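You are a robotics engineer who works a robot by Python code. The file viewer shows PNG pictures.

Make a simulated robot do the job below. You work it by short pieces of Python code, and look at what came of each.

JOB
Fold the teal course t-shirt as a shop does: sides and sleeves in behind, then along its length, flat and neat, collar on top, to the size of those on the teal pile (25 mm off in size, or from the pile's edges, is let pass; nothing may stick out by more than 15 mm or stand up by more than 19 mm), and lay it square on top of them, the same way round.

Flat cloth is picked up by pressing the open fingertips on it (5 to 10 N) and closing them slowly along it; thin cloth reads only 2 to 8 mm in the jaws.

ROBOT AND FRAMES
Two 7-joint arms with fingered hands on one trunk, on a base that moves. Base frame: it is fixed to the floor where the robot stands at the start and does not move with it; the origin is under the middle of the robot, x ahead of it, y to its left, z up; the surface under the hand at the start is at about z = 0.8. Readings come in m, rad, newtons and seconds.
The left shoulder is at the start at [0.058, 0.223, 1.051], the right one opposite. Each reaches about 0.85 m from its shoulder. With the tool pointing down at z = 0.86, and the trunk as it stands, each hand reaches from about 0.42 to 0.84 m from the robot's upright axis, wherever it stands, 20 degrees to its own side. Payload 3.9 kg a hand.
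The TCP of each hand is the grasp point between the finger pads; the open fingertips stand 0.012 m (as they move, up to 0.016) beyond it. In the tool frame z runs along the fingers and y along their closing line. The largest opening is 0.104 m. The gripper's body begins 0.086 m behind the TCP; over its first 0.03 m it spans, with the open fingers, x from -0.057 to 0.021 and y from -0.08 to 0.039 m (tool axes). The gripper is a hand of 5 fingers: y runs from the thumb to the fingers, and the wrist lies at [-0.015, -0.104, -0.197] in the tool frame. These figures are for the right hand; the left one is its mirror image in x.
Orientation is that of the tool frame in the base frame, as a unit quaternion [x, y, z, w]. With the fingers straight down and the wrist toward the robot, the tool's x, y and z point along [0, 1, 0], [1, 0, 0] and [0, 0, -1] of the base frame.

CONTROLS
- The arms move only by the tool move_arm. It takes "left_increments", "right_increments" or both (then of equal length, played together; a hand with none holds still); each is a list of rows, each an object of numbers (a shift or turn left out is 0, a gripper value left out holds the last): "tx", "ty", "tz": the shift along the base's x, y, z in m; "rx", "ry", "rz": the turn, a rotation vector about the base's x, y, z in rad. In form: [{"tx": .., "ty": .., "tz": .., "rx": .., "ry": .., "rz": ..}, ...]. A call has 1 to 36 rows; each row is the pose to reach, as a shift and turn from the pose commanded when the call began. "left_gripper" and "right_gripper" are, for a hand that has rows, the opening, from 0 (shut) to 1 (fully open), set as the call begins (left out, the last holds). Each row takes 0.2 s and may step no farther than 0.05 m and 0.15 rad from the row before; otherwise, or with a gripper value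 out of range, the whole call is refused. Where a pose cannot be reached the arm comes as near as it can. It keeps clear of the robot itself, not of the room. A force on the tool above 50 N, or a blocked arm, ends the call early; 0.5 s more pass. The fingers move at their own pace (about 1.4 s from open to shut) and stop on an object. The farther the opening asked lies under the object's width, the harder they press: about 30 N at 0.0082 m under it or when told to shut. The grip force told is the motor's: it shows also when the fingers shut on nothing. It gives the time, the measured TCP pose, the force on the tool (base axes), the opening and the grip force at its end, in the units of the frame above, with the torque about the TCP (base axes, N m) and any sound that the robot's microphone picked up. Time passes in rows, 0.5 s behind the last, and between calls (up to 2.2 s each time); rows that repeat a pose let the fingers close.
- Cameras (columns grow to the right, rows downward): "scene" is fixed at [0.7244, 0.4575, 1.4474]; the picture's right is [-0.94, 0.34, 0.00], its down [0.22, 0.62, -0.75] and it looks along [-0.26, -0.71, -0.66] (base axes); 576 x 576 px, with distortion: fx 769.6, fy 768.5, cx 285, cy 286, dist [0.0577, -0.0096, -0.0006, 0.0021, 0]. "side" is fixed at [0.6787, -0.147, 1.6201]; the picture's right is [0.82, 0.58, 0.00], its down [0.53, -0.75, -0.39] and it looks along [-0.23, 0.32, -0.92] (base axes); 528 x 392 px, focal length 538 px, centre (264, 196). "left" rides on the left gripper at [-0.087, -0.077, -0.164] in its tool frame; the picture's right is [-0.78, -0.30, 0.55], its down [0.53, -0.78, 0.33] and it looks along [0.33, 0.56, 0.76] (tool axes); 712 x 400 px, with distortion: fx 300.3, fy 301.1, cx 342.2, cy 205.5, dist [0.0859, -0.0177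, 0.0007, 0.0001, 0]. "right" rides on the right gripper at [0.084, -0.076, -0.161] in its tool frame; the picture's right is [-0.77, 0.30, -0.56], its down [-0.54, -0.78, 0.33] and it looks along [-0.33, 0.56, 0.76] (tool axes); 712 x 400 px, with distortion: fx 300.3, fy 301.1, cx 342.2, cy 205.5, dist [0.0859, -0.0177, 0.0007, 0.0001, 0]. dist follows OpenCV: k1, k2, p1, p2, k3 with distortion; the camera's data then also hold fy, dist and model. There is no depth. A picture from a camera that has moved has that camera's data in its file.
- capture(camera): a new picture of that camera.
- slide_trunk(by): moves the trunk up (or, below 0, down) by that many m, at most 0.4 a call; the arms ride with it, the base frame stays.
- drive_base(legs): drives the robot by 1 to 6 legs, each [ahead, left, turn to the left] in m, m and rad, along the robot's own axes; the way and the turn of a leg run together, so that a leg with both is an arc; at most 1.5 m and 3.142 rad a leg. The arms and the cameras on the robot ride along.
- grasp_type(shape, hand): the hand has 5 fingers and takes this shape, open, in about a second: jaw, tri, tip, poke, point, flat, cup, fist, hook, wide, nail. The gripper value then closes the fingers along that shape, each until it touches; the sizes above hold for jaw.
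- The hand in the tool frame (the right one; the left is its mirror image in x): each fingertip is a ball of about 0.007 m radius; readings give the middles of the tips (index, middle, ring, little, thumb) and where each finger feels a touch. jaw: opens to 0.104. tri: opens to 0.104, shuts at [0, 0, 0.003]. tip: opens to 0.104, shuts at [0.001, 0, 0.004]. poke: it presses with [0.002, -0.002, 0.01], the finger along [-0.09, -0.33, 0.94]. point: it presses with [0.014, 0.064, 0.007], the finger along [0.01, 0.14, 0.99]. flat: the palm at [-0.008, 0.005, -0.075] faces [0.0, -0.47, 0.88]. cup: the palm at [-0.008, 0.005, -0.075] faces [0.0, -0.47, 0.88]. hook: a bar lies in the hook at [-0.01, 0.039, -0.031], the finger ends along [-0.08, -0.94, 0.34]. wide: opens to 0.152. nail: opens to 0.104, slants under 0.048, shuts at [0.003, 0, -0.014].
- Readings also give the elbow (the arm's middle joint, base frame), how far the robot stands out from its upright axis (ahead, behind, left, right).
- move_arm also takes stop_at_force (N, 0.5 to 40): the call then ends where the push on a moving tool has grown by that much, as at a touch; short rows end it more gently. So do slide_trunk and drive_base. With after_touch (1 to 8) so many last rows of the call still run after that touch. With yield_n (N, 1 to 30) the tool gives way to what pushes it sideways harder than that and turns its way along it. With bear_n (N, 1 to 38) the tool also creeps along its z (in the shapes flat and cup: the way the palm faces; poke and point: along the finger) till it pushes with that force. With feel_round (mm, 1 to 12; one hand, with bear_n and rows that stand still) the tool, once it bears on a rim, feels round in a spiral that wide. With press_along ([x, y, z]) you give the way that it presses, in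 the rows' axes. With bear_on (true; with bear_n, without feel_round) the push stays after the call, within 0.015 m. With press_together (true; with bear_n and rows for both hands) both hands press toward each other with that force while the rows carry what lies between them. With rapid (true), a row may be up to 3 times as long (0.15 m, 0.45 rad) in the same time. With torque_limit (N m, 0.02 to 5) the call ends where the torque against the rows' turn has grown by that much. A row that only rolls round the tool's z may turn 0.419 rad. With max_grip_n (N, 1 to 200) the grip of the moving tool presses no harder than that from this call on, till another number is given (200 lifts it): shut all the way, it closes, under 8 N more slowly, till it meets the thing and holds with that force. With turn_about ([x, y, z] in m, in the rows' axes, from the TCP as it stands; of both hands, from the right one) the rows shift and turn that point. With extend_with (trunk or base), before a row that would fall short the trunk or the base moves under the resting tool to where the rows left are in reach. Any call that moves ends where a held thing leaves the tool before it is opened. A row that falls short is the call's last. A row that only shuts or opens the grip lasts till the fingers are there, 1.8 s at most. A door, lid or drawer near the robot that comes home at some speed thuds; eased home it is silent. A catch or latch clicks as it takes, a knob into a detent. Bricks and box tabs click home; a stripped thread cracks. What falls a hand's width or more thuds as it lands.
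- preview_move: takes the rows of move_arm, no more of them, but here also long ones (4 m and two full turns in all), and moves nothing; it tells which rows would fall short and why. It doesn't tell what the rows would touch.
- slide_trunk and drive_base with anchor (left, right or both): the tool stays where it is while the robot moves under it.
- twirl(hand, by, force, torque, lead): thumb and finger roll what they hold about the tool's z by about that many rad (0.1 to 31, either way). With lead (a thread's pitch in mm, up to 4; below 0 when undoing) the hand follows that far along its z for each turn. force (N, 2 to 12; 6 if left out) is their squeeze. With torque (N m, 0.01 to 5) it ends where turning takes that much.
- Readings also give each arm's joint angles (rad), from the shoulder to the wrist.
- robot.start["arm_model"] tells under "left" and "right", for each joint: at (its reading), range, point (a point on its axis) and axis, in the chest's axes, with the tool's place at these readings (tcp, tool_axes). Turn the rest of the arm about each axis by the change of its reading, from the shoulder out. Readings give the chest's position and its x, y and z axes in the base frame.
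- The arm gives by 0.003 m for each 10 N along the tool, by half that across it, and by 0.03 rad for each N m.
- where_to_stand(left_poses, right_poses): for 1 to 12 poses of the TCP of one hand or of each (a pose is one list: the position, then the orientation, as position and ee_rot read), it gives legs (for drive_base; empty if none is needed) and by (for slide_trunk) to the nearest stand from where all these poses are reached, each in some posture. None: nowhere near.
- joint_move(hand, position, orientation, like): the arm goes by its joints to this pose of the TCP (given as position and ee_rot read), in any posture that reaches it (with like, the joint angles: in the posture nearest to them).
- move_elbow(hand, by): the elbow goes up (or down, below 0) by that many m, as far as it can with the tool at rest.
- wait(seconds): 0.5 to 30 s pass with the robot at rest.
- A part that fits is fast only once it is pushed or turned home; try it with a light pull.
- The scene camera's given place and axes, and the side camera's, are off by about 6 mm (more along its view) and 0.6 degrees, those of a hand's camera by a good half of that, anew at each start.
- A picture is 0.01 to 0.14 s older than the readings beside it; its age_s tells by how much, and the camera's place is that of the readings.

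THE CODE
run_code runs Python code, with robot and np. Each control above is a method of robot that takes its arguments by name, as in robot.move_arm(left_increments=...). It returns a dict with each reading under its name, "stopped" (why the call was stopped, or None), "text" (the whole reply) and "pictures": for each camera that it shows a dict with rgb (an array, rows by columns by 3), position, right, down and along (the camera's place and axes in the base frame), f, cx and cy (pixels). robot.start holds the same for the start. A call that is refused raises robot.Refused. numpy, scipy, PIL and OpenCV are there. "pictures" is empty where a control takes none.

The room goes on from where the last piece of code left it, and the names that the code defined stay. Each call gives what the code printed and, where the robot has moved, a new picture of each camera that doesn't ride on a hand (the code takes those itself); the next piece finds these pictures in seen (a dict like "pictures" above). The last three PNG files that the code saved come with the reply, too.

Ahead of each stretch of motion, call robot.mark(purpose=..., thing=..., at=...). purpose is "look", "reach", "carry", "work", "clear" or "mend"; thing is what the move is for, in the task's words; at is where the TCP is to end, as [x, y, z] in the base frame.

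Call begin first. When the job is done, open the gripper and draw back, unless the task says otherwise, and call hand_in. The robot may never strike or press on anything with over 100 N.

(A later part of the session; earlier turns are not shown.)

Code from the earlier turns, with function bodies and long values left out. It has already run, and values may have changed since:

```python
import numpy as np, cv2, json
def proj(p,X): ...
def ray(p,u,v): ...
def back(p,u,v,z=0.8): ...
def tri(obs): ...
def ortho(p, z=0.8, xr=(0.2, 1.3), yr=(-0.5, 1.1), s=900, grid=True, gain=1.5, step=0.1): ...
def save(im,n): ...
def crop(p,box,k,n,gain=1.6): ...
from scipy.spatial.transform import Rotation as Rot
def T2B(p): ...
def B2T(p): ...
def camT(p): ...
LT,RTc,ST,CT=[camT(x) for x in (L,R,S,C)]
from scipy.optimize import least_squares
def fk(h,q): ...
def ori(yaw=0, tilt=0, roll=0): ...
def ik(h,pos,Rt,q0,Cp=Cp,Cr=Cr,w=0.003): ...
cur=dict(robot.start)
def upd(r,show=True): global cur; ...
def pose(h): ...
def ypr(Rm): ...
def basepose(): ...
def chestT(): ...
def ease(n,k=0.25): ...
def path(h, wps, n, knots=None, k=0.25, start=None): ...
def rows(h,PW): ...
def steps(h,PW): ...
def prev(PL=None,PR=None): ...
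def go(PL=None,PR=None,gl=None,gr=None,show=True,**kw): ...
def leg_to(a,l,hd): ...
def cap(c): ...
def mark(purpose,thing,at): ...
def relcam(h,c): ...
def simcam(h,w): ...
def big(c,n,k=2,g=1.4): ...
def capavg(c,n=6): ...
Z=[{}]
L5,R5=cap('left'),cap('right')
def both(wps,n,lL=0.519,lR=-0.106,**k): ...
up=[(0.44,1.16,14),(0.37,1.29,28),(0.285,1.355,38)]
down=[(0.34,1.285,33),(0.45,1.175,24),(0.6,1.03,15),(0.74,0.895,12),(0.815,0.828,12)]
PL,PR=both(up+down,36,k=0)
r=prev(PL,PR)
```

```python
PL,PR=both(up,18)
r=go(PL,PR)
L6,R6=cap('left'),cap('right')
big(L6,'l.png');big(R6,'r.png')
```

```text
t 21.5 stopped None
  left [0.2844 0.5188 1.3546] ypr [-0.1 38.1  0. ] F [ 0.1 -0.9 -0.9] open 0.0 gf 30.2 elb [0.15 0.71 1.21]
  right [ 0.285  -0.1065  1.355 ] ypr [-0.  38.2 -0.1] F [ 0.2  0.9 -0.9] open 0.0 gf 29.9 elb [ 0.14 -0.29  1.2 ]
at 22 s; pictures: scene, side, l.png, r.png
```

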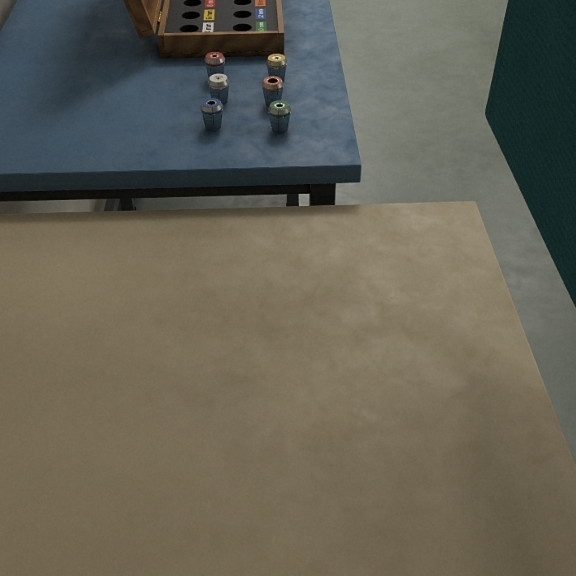

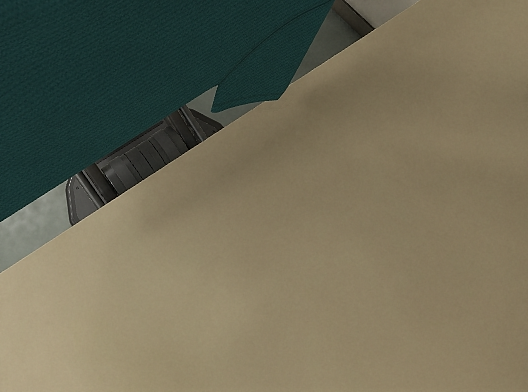

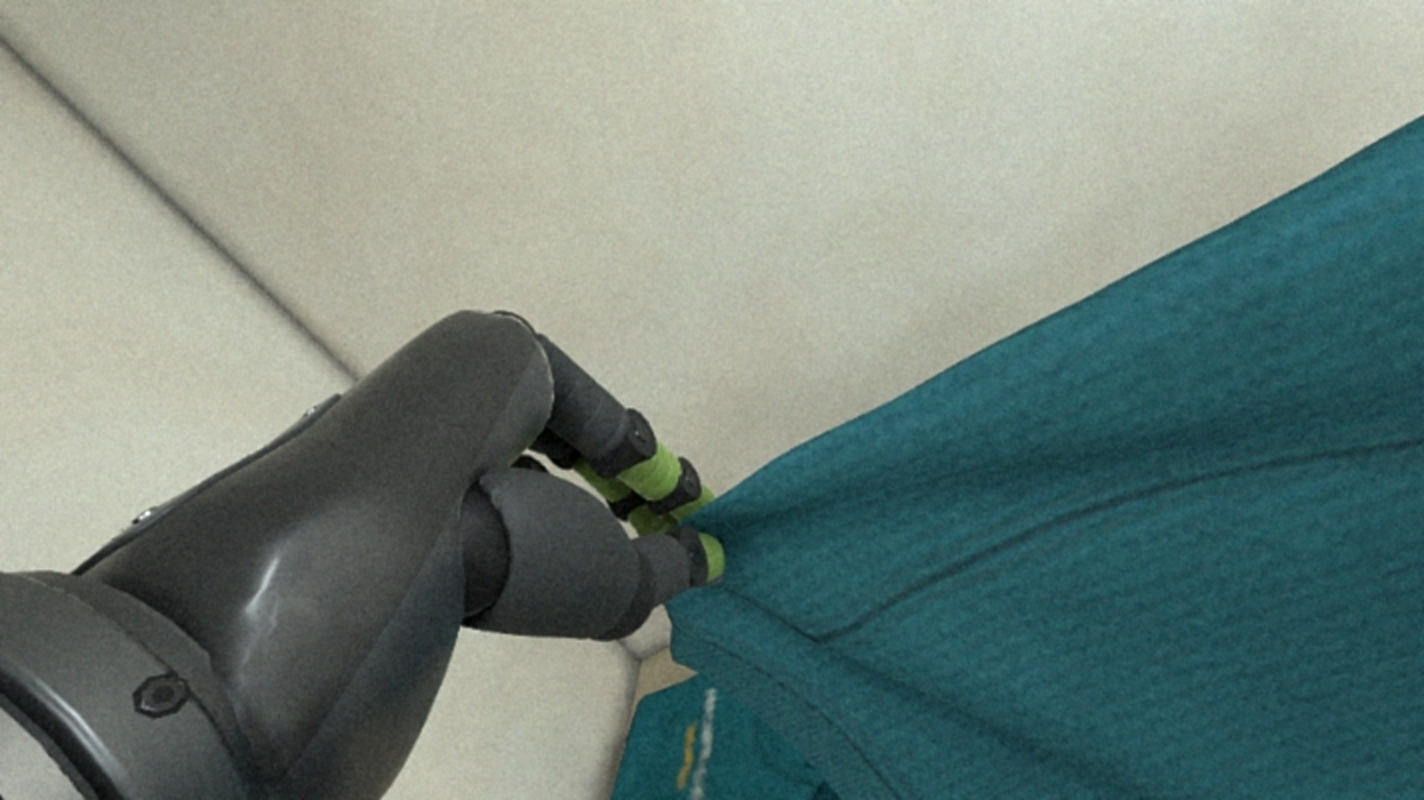

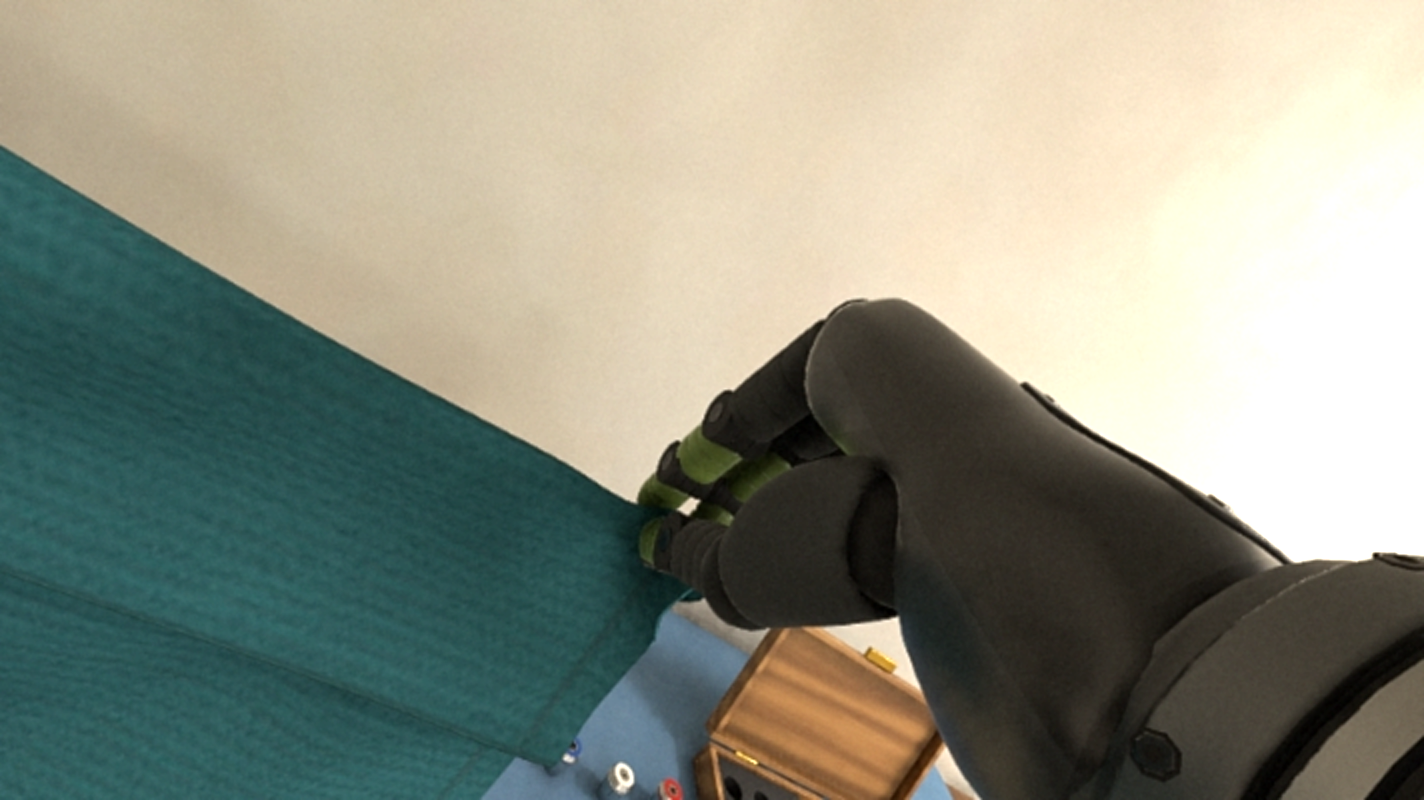

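```python
S6=cap('side')
d=ray(S6,279,100); t=(0.285-S6['position'][0])/d[0]; print(S6['position']+t*d)
PL,PR=both([(0.325,1.32,35),(0.45,1.185,25),(0.6,1.035,15),(0.72,0.915,10),(0.775,0.868,8)],28)
r=go(PL,PR)
L6,R6=cap('left'),cap('right')
big(L6,'l.png');big(R6,'r.png')
```

```text
[0.285      0.40734639 0.80948106]
t 29.4 stopped None
  left [0.7751 0.52   0.8688] ypr [ 0.   7.9 -0.1] F [-0.3 -0.7 -0.4] open 0.0 gf 30.3 elb [0.34 0.6  1.03]
  right [ 0.7744 -0.1056  0.8677] ypr [-0.1  8.   0.1] F [-0.1  1.1 -0.2] open 0.0 gf 29.7 elb [ 0.34 -0.18  1.03]
at 30 s; pictures: scene, side, l.png, r.png
```

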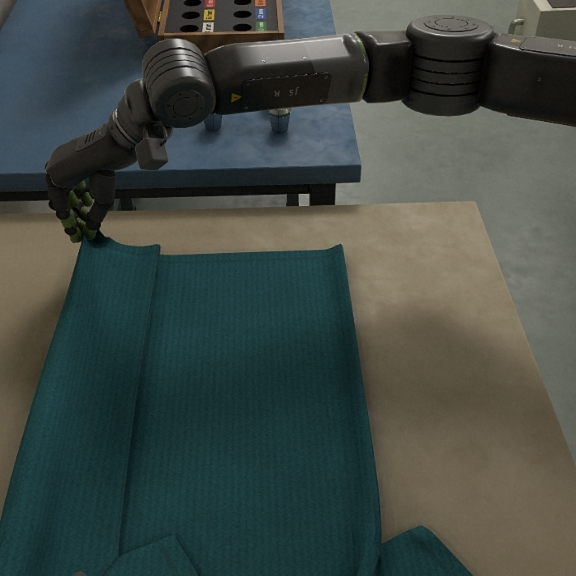

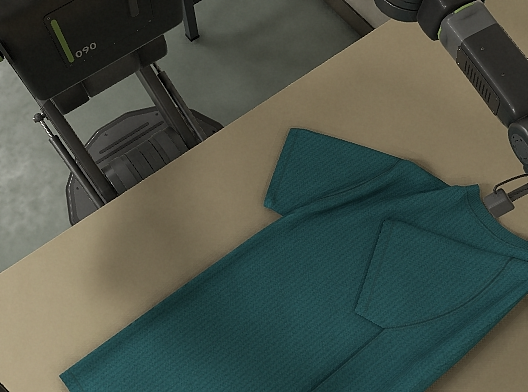

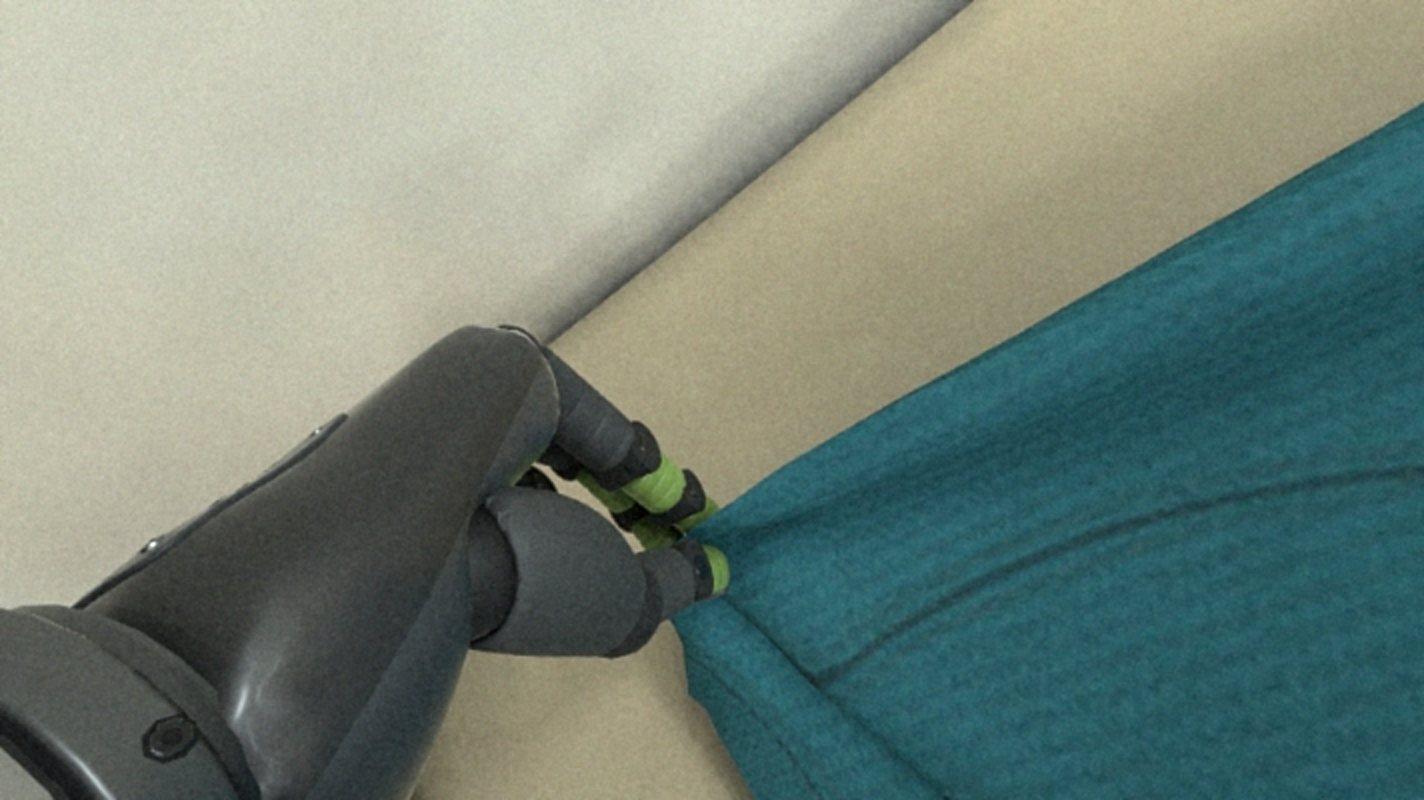

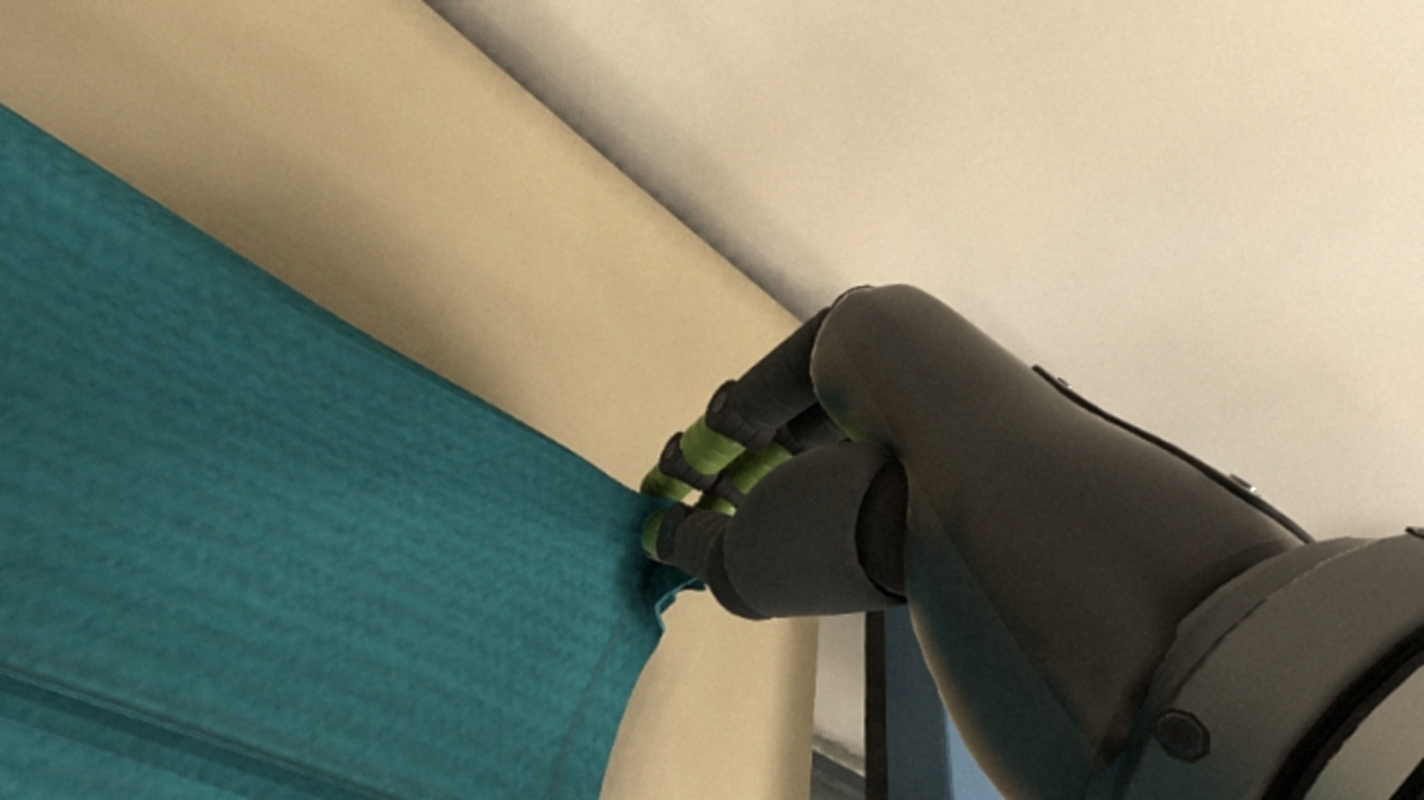

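```python
S7=capavg('side');C7=capavg('scene')
kw=dict(xr=(0.25,0.95),yr=(-0.25,0.65),s=1400,step=0.05,gain=2.2)
save(ortho(S7,z=0.803,**kw),'o1.png');save(ortho(C7,z=0.803,**kw),'o2.png')
crop(C7,(260,220,500,576),3,'c1.png',2.8)
```

```text
at 30 s; pictures: o1.png, o2.png, c1.png
```

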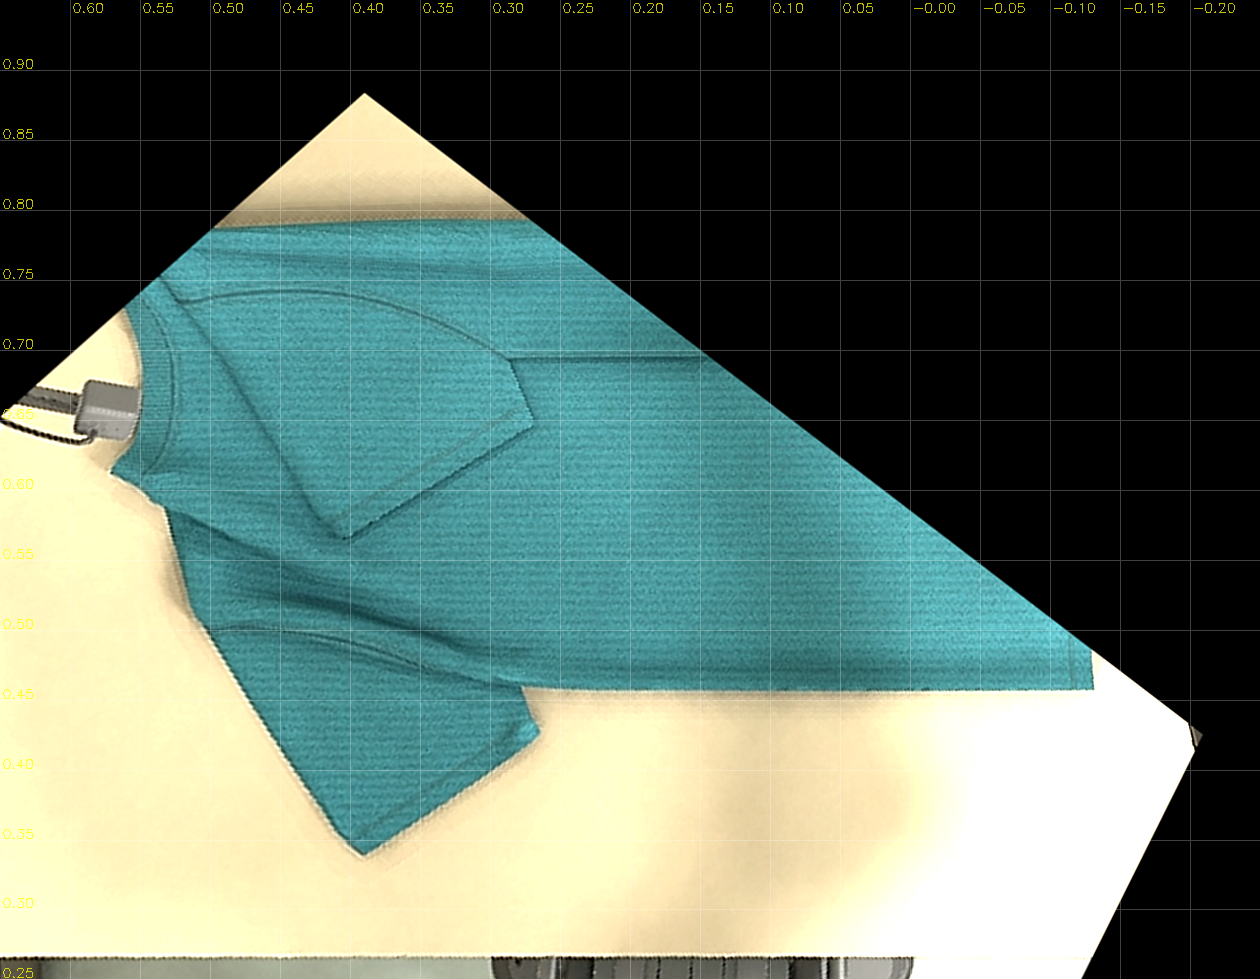

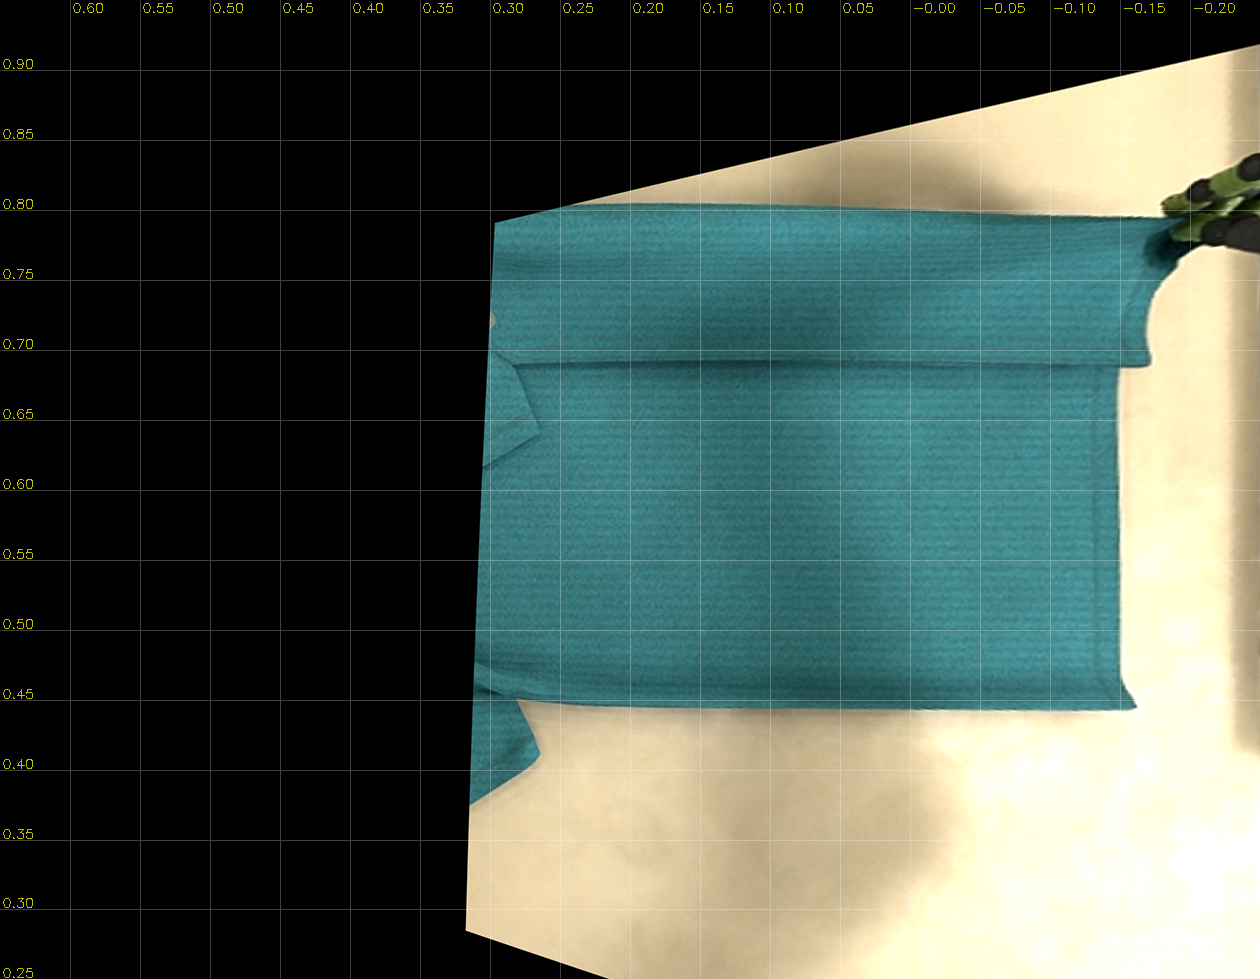

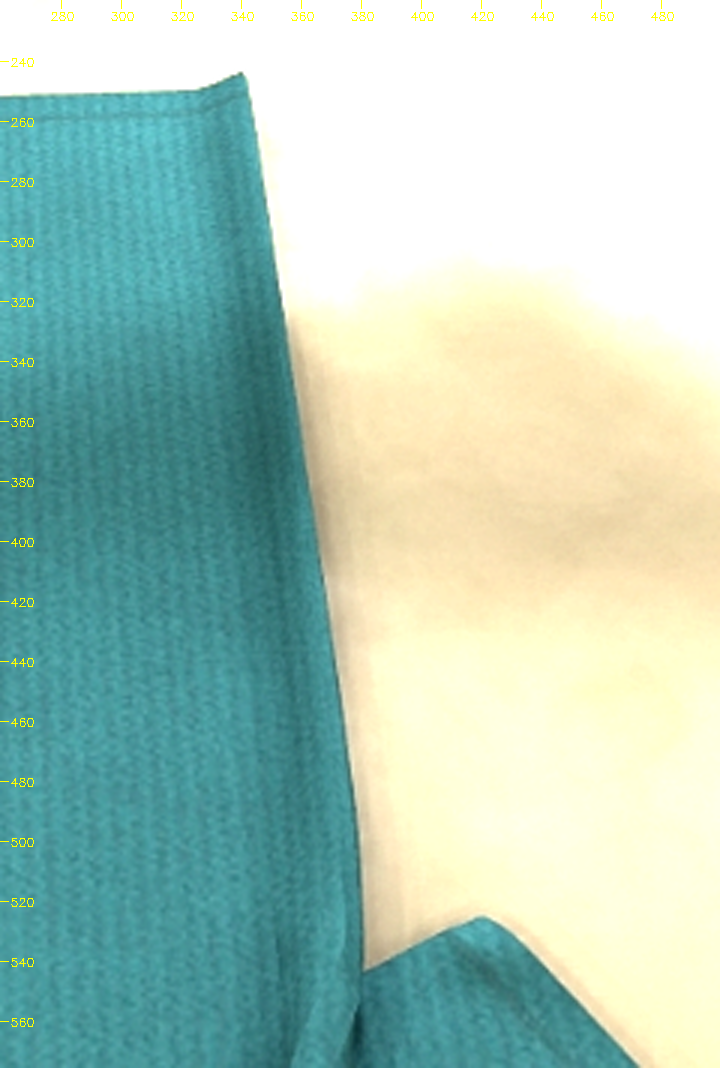

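```python
crop(S7,(0,0,260,260),4,'c1.png',3.0)
crop(ST,(0,0,260,260),4,'c2.png',3.0)
def sym(c,pr,pl,l0):
    # two mirror points about the plane l=l0
    def f(x):
        return np.r_[proj(c,[x[0],l0-x[1],x[2]])-pr,proj(c,[x[0],l0+x[1],x[2]])-pl]
    s=least_squares(f,[0.1,0.1,0.8]); return s.x.round(3),s.fun.round(1)
print(sym(S7,(43,101),(163,33),0.2085))
print(sym(S7,(39,118),(160,72),0.2085))
```

```text
(array([-0.007,  0.134,  0.759]), array([ 0.3,  0.5, -0.3, -0.6]))
(array([-0.192,  0.163,  0.445]), array([ 5.5,  9.2, -5.8, -9.8]))
at 30 s; pictures: c1.png, c2.png
```

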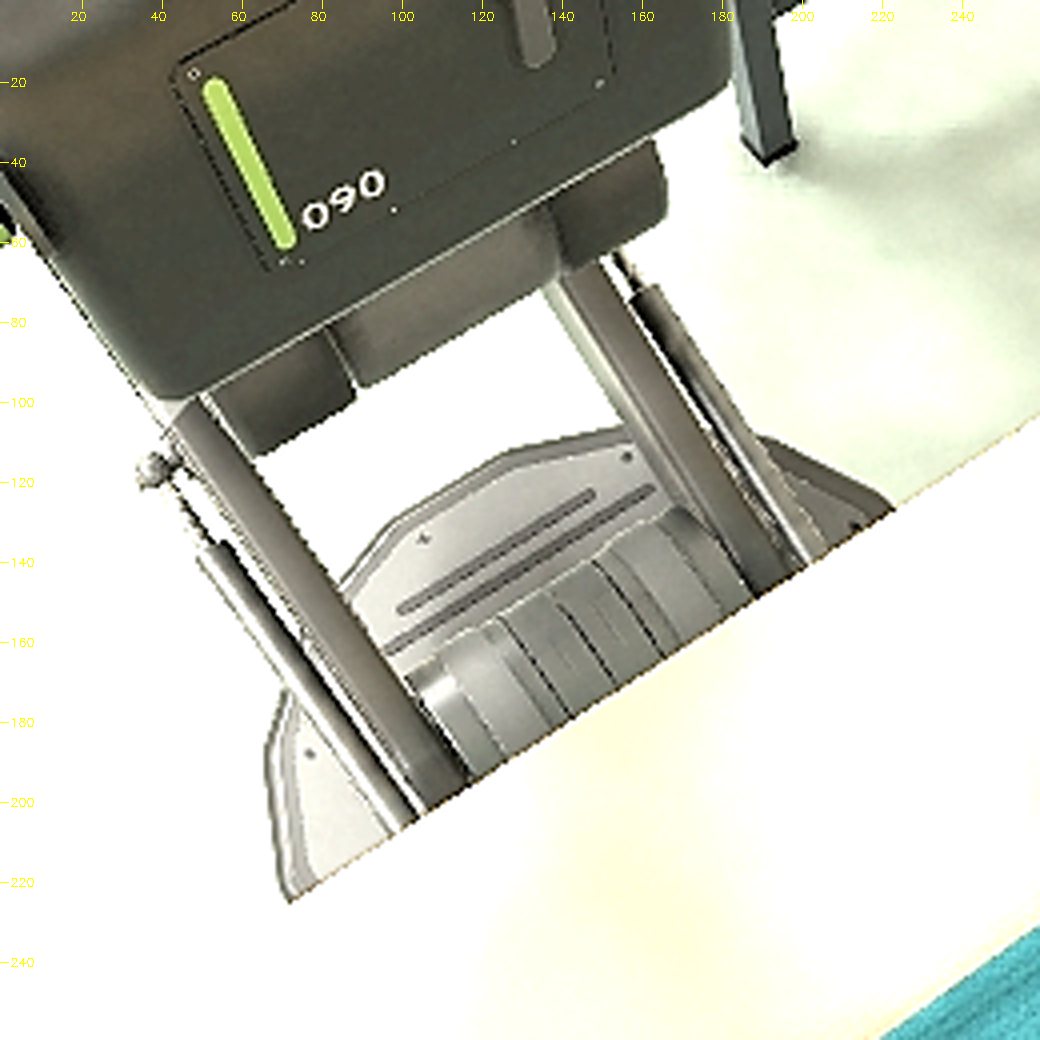

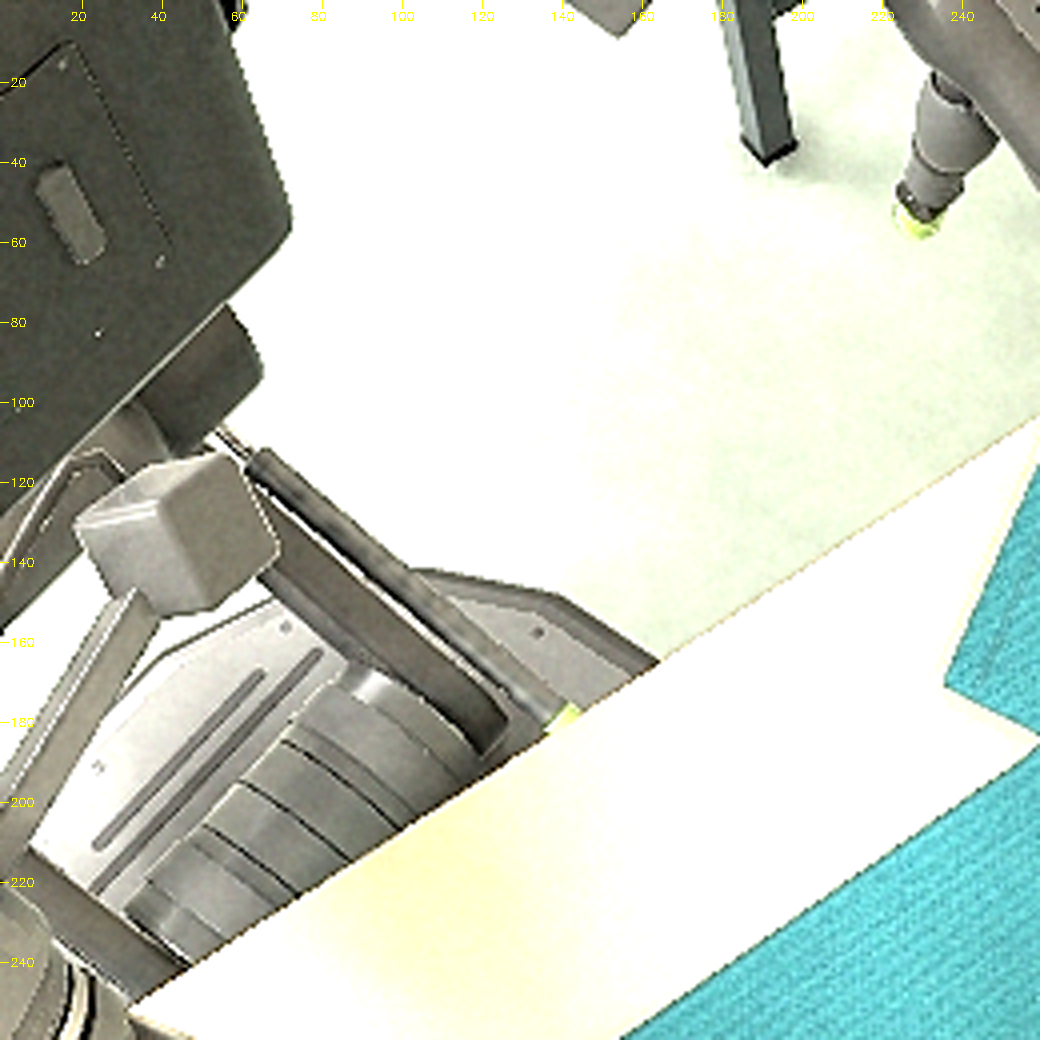

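```python
def camrobot(c,b):
    Rm=Rot.from_euler('z',-b[2],degrees=True).as_matrix(); q=dict(c)
    q['position']=Rm@(c['position']-[b[0],b[1],0])
    for k in ['right','down','along']: q[k]=Rm@c[k]
    return q
A=camrobot(ST,[-0.0005,0.0008,17.4]);B=camrobot(S7,basepose())
for n,a,b in [('chest corner',(72,56),(181,21)),('screw',(39.5,65),(149,20)),('screw2',(24,83),(128,35)),('base screw',(71,156),(156,113)),('base screw R',(24,191),(105,134)),('spring',(63,114),(161,73)),('knee top',(88,165),(168,127)),('hip',(65,93),(166,52))]:
    print(n,tri([(A,*a),(B,*b)]))
d=ray(A,126,180); print(A['position']+d*(0.12-A['position'][1])/d[1])
```

```text
chest corner (array([-5.20914804e-04,  1.74741570e-01,  7.72639335e-01]), [array([0.1, 0.5]), array([ 0. , -0.6])])
screw (array([0.01561447, 0.10422275, 0.83624155]), [array([-0.1, -0.3]), array([-0.1,  0.2])])
screw2 (array([0.15624865, 0.01735093, 0.99536984]), [array([0.3, 1.1]), array([-0. , -1.2])])
base screw (array([-0.20611616,  0.12369181,  0.21234275]), [array([-0. , -0.3]), array([-0.2,  0.2])])
base screw R (array([-0.30641244, -0.02896682,  0.106285  ]), [array([-0.1,  0.1]), array([-0. , -0.1])])
spring (array([-0.54502004,  0.29401535, -0.0970263 ]), [array([-0.1,  0. ]), array([-0. , -0.1])])
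knee top (array([-0.08349329,  0.10858339,  0.31503045]), [array([0. , 0.4]), array([ 0. , -0.5])])
hip (array([-0.0534781 ,  0.14650586,  0.64042421]), [array([ 0. , -0.6]), array([-0.2,  0.4])])
[0.06268601 0.12       0.38290661]
at 30 s; pictures: none, as the robot has not moved
```

```python
r=upd(robot.drive_base(legs=[leg_to(0.06,0.2085,0)]))
print(basepose())
S8=capavg('side',3);C8=capavg('scene',3)
save(ortho(S8,z=0.803,**kw),'o1.png');save(ortho(C8,z=0.803,**kw),'o2.png')
```

```text
t 31.7 stopped None
  left [0.8302 0.5286 0.8692] ypr [ 0.7  7.9 -0.2] F [-0.3 -0.5 -0.1] open 0.0 gf 29.9 elb [0.4  0.6  1.03]
  right [ 0.8363 -0.0966  0.8688] ypr [0.5 8.  0. ] F [-0.5  0.9  0. ] open 0.0 gf 30.5 elb [ 0.41 -0.17  1.04]
[0.06005217 0.21132836 0.32585771]
at 32 s; pictures: scene, side, o1.png, o2.png
```

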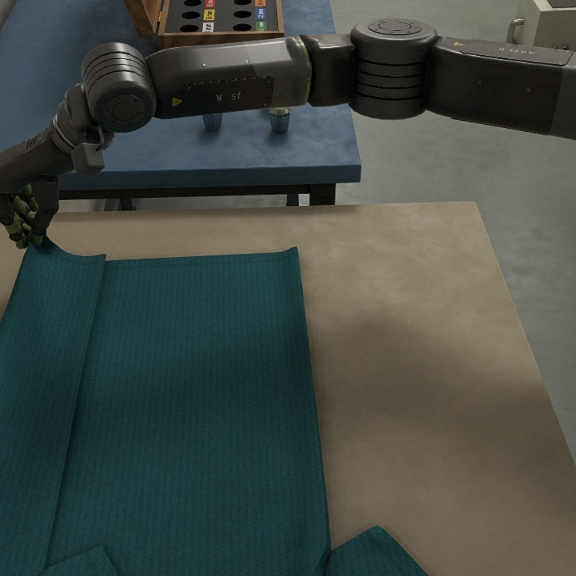

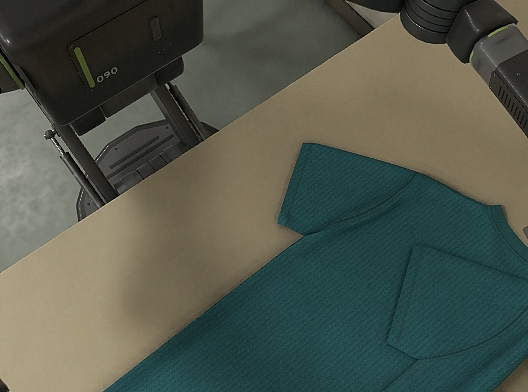

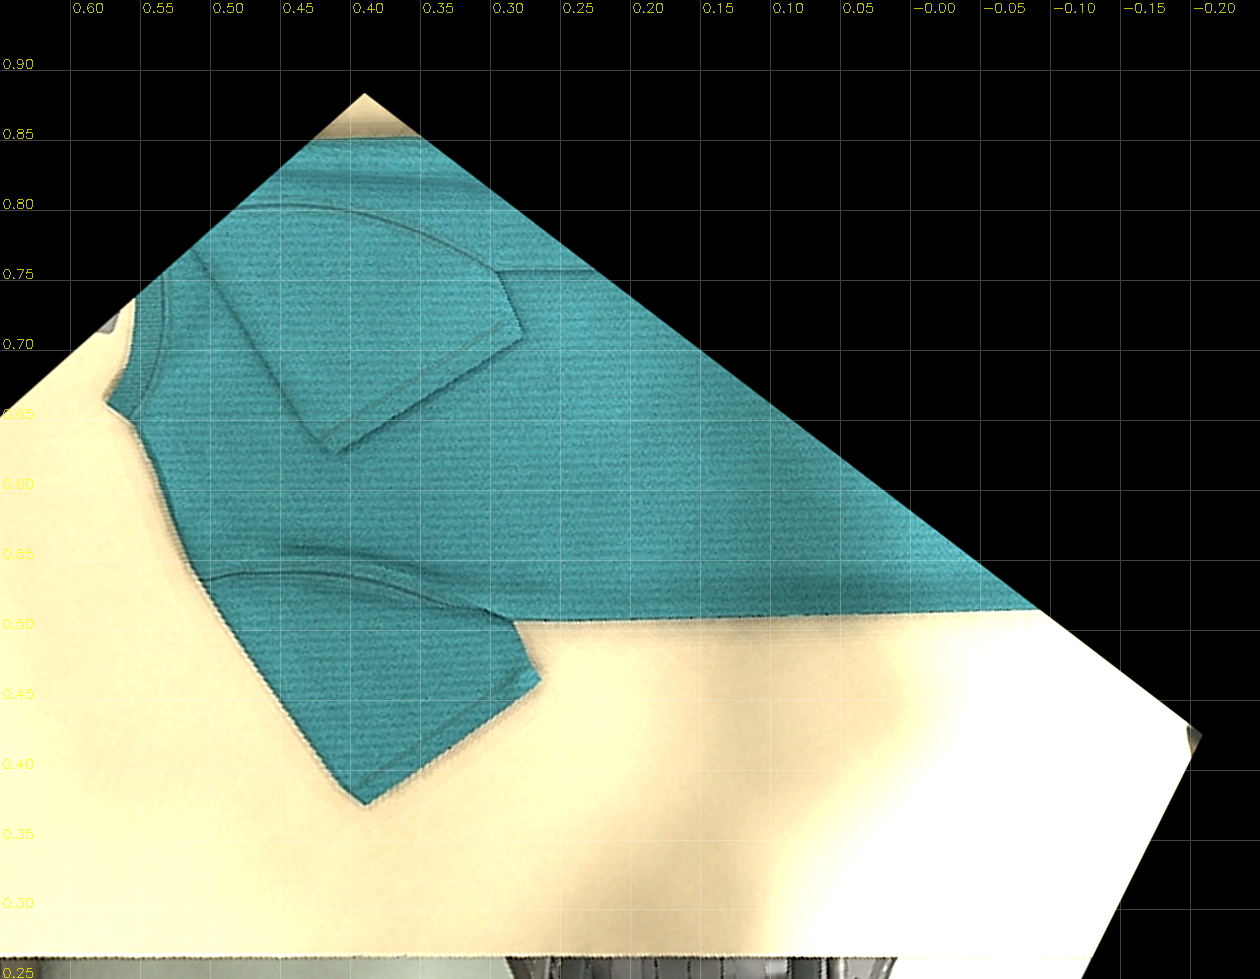

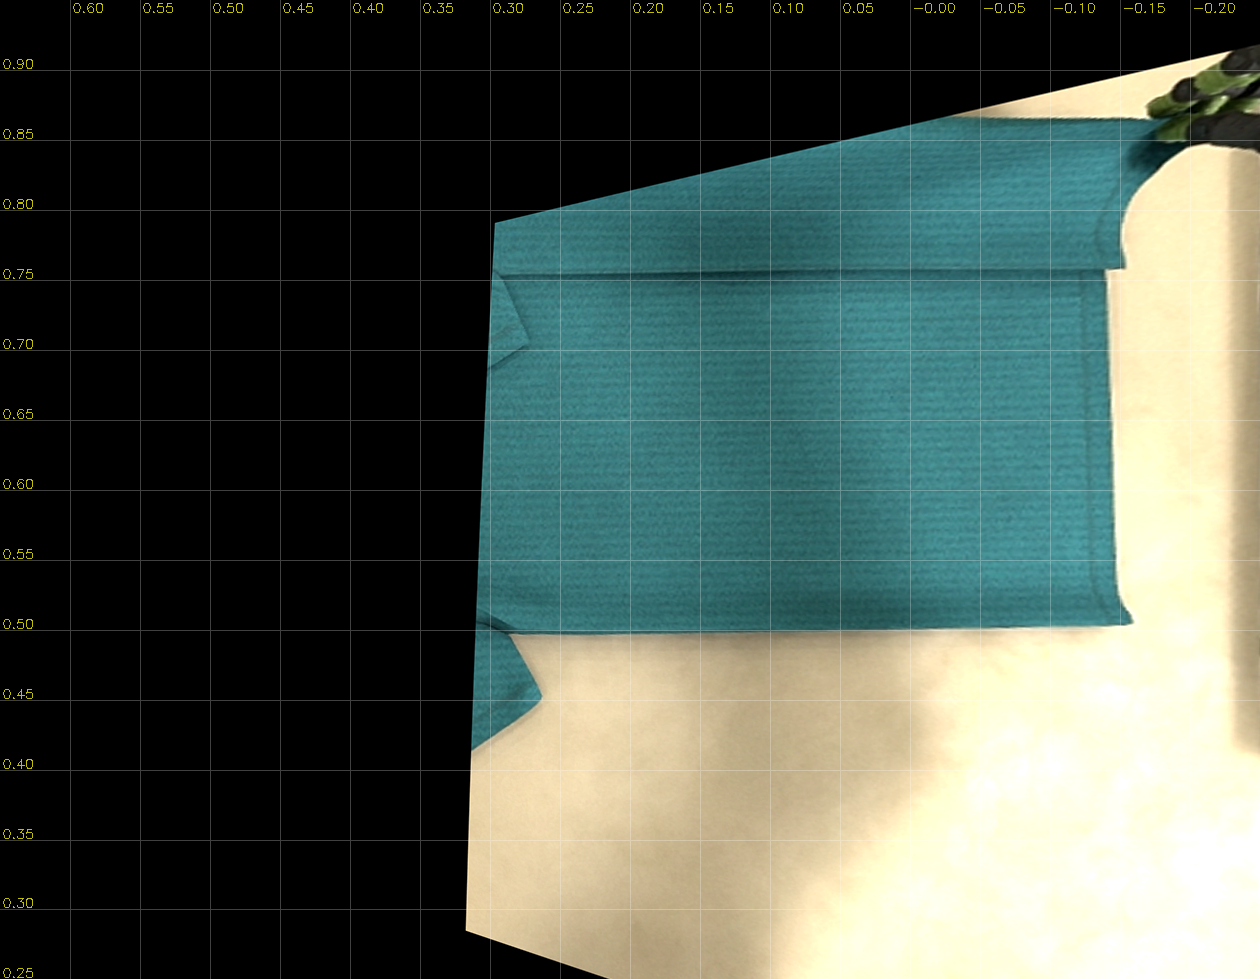

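```python
pl,pr=pose('left')[0],pose('right')[0]
PL=path('left',[[0.848,pl[1],0.845,0.7,9,0],[0.858,pl[1],0.822,0.7,10,0]],6);PR=path('right',[[0.853,pr[1],0.845,0.5,9,0],[0.862,pr[1],0.822,0.5,10,0]],6)
r=go(PL,PR)
La,Ra=cap('left'),cap('right')
mark('clear','teal course t-shirt',[0.86,0.53,0.88])
PL=path('left',[[0.862,pl[1],0.823,0.7,11,0],[0.869,pl[1],0.83,0.7,14,0],[0.865,pl[1],0.885,0.7,15,0]],8,knots=[0,.3,.6,1],k=0)
PR=path('right',[[0.866,pr[1],0.823,0.5,11,0],[0.873,pr[1],0.83,0.5,14,0],[0.869,pr[1],0.885,0.5,15,0]],8,knots=[0,.3,.6,1],k=0)
r=go(PL,PR,0.35,0.35)
L7,R7=cap('left'),cap('right')
big(L7,'l.png');big(R7,'r.png')
```

```text
t 34.2 stopped None
  left [0.8585 0.5283 0.8222] ypr [0.5 9.9 0.2] F [-0.1 -0.6  0.8] open 0.0 gf 30.2 elb [0.42 0.56 1.01]
  right [ 0.8625 -0.0964  0.8215] ypr [0.5 9.9 0.2] F [-0.   0.4  0.9] open 0.0 gf 30.8 elb [ 0.42 -0.14  1.01]
t 36.3 stopped None
  left [0.8649 0.5294 0.8842] ypr [ 0.8 14.9 -0.1] F [-0.3  0.   0.2] open 0.0355 gf 0.1 elb [0.41 0.58 1.03]
  right [ 0.8685 -0.0972  0.8852] ypr [ 0.6 15.1 -0.3] F [-0.5 -0.4  0.6] open 0.0371 gf 0.1 elb [ 0.41 -0.16  1.04]
at 36 s; pictures: scene, side, l.png, r.png
```

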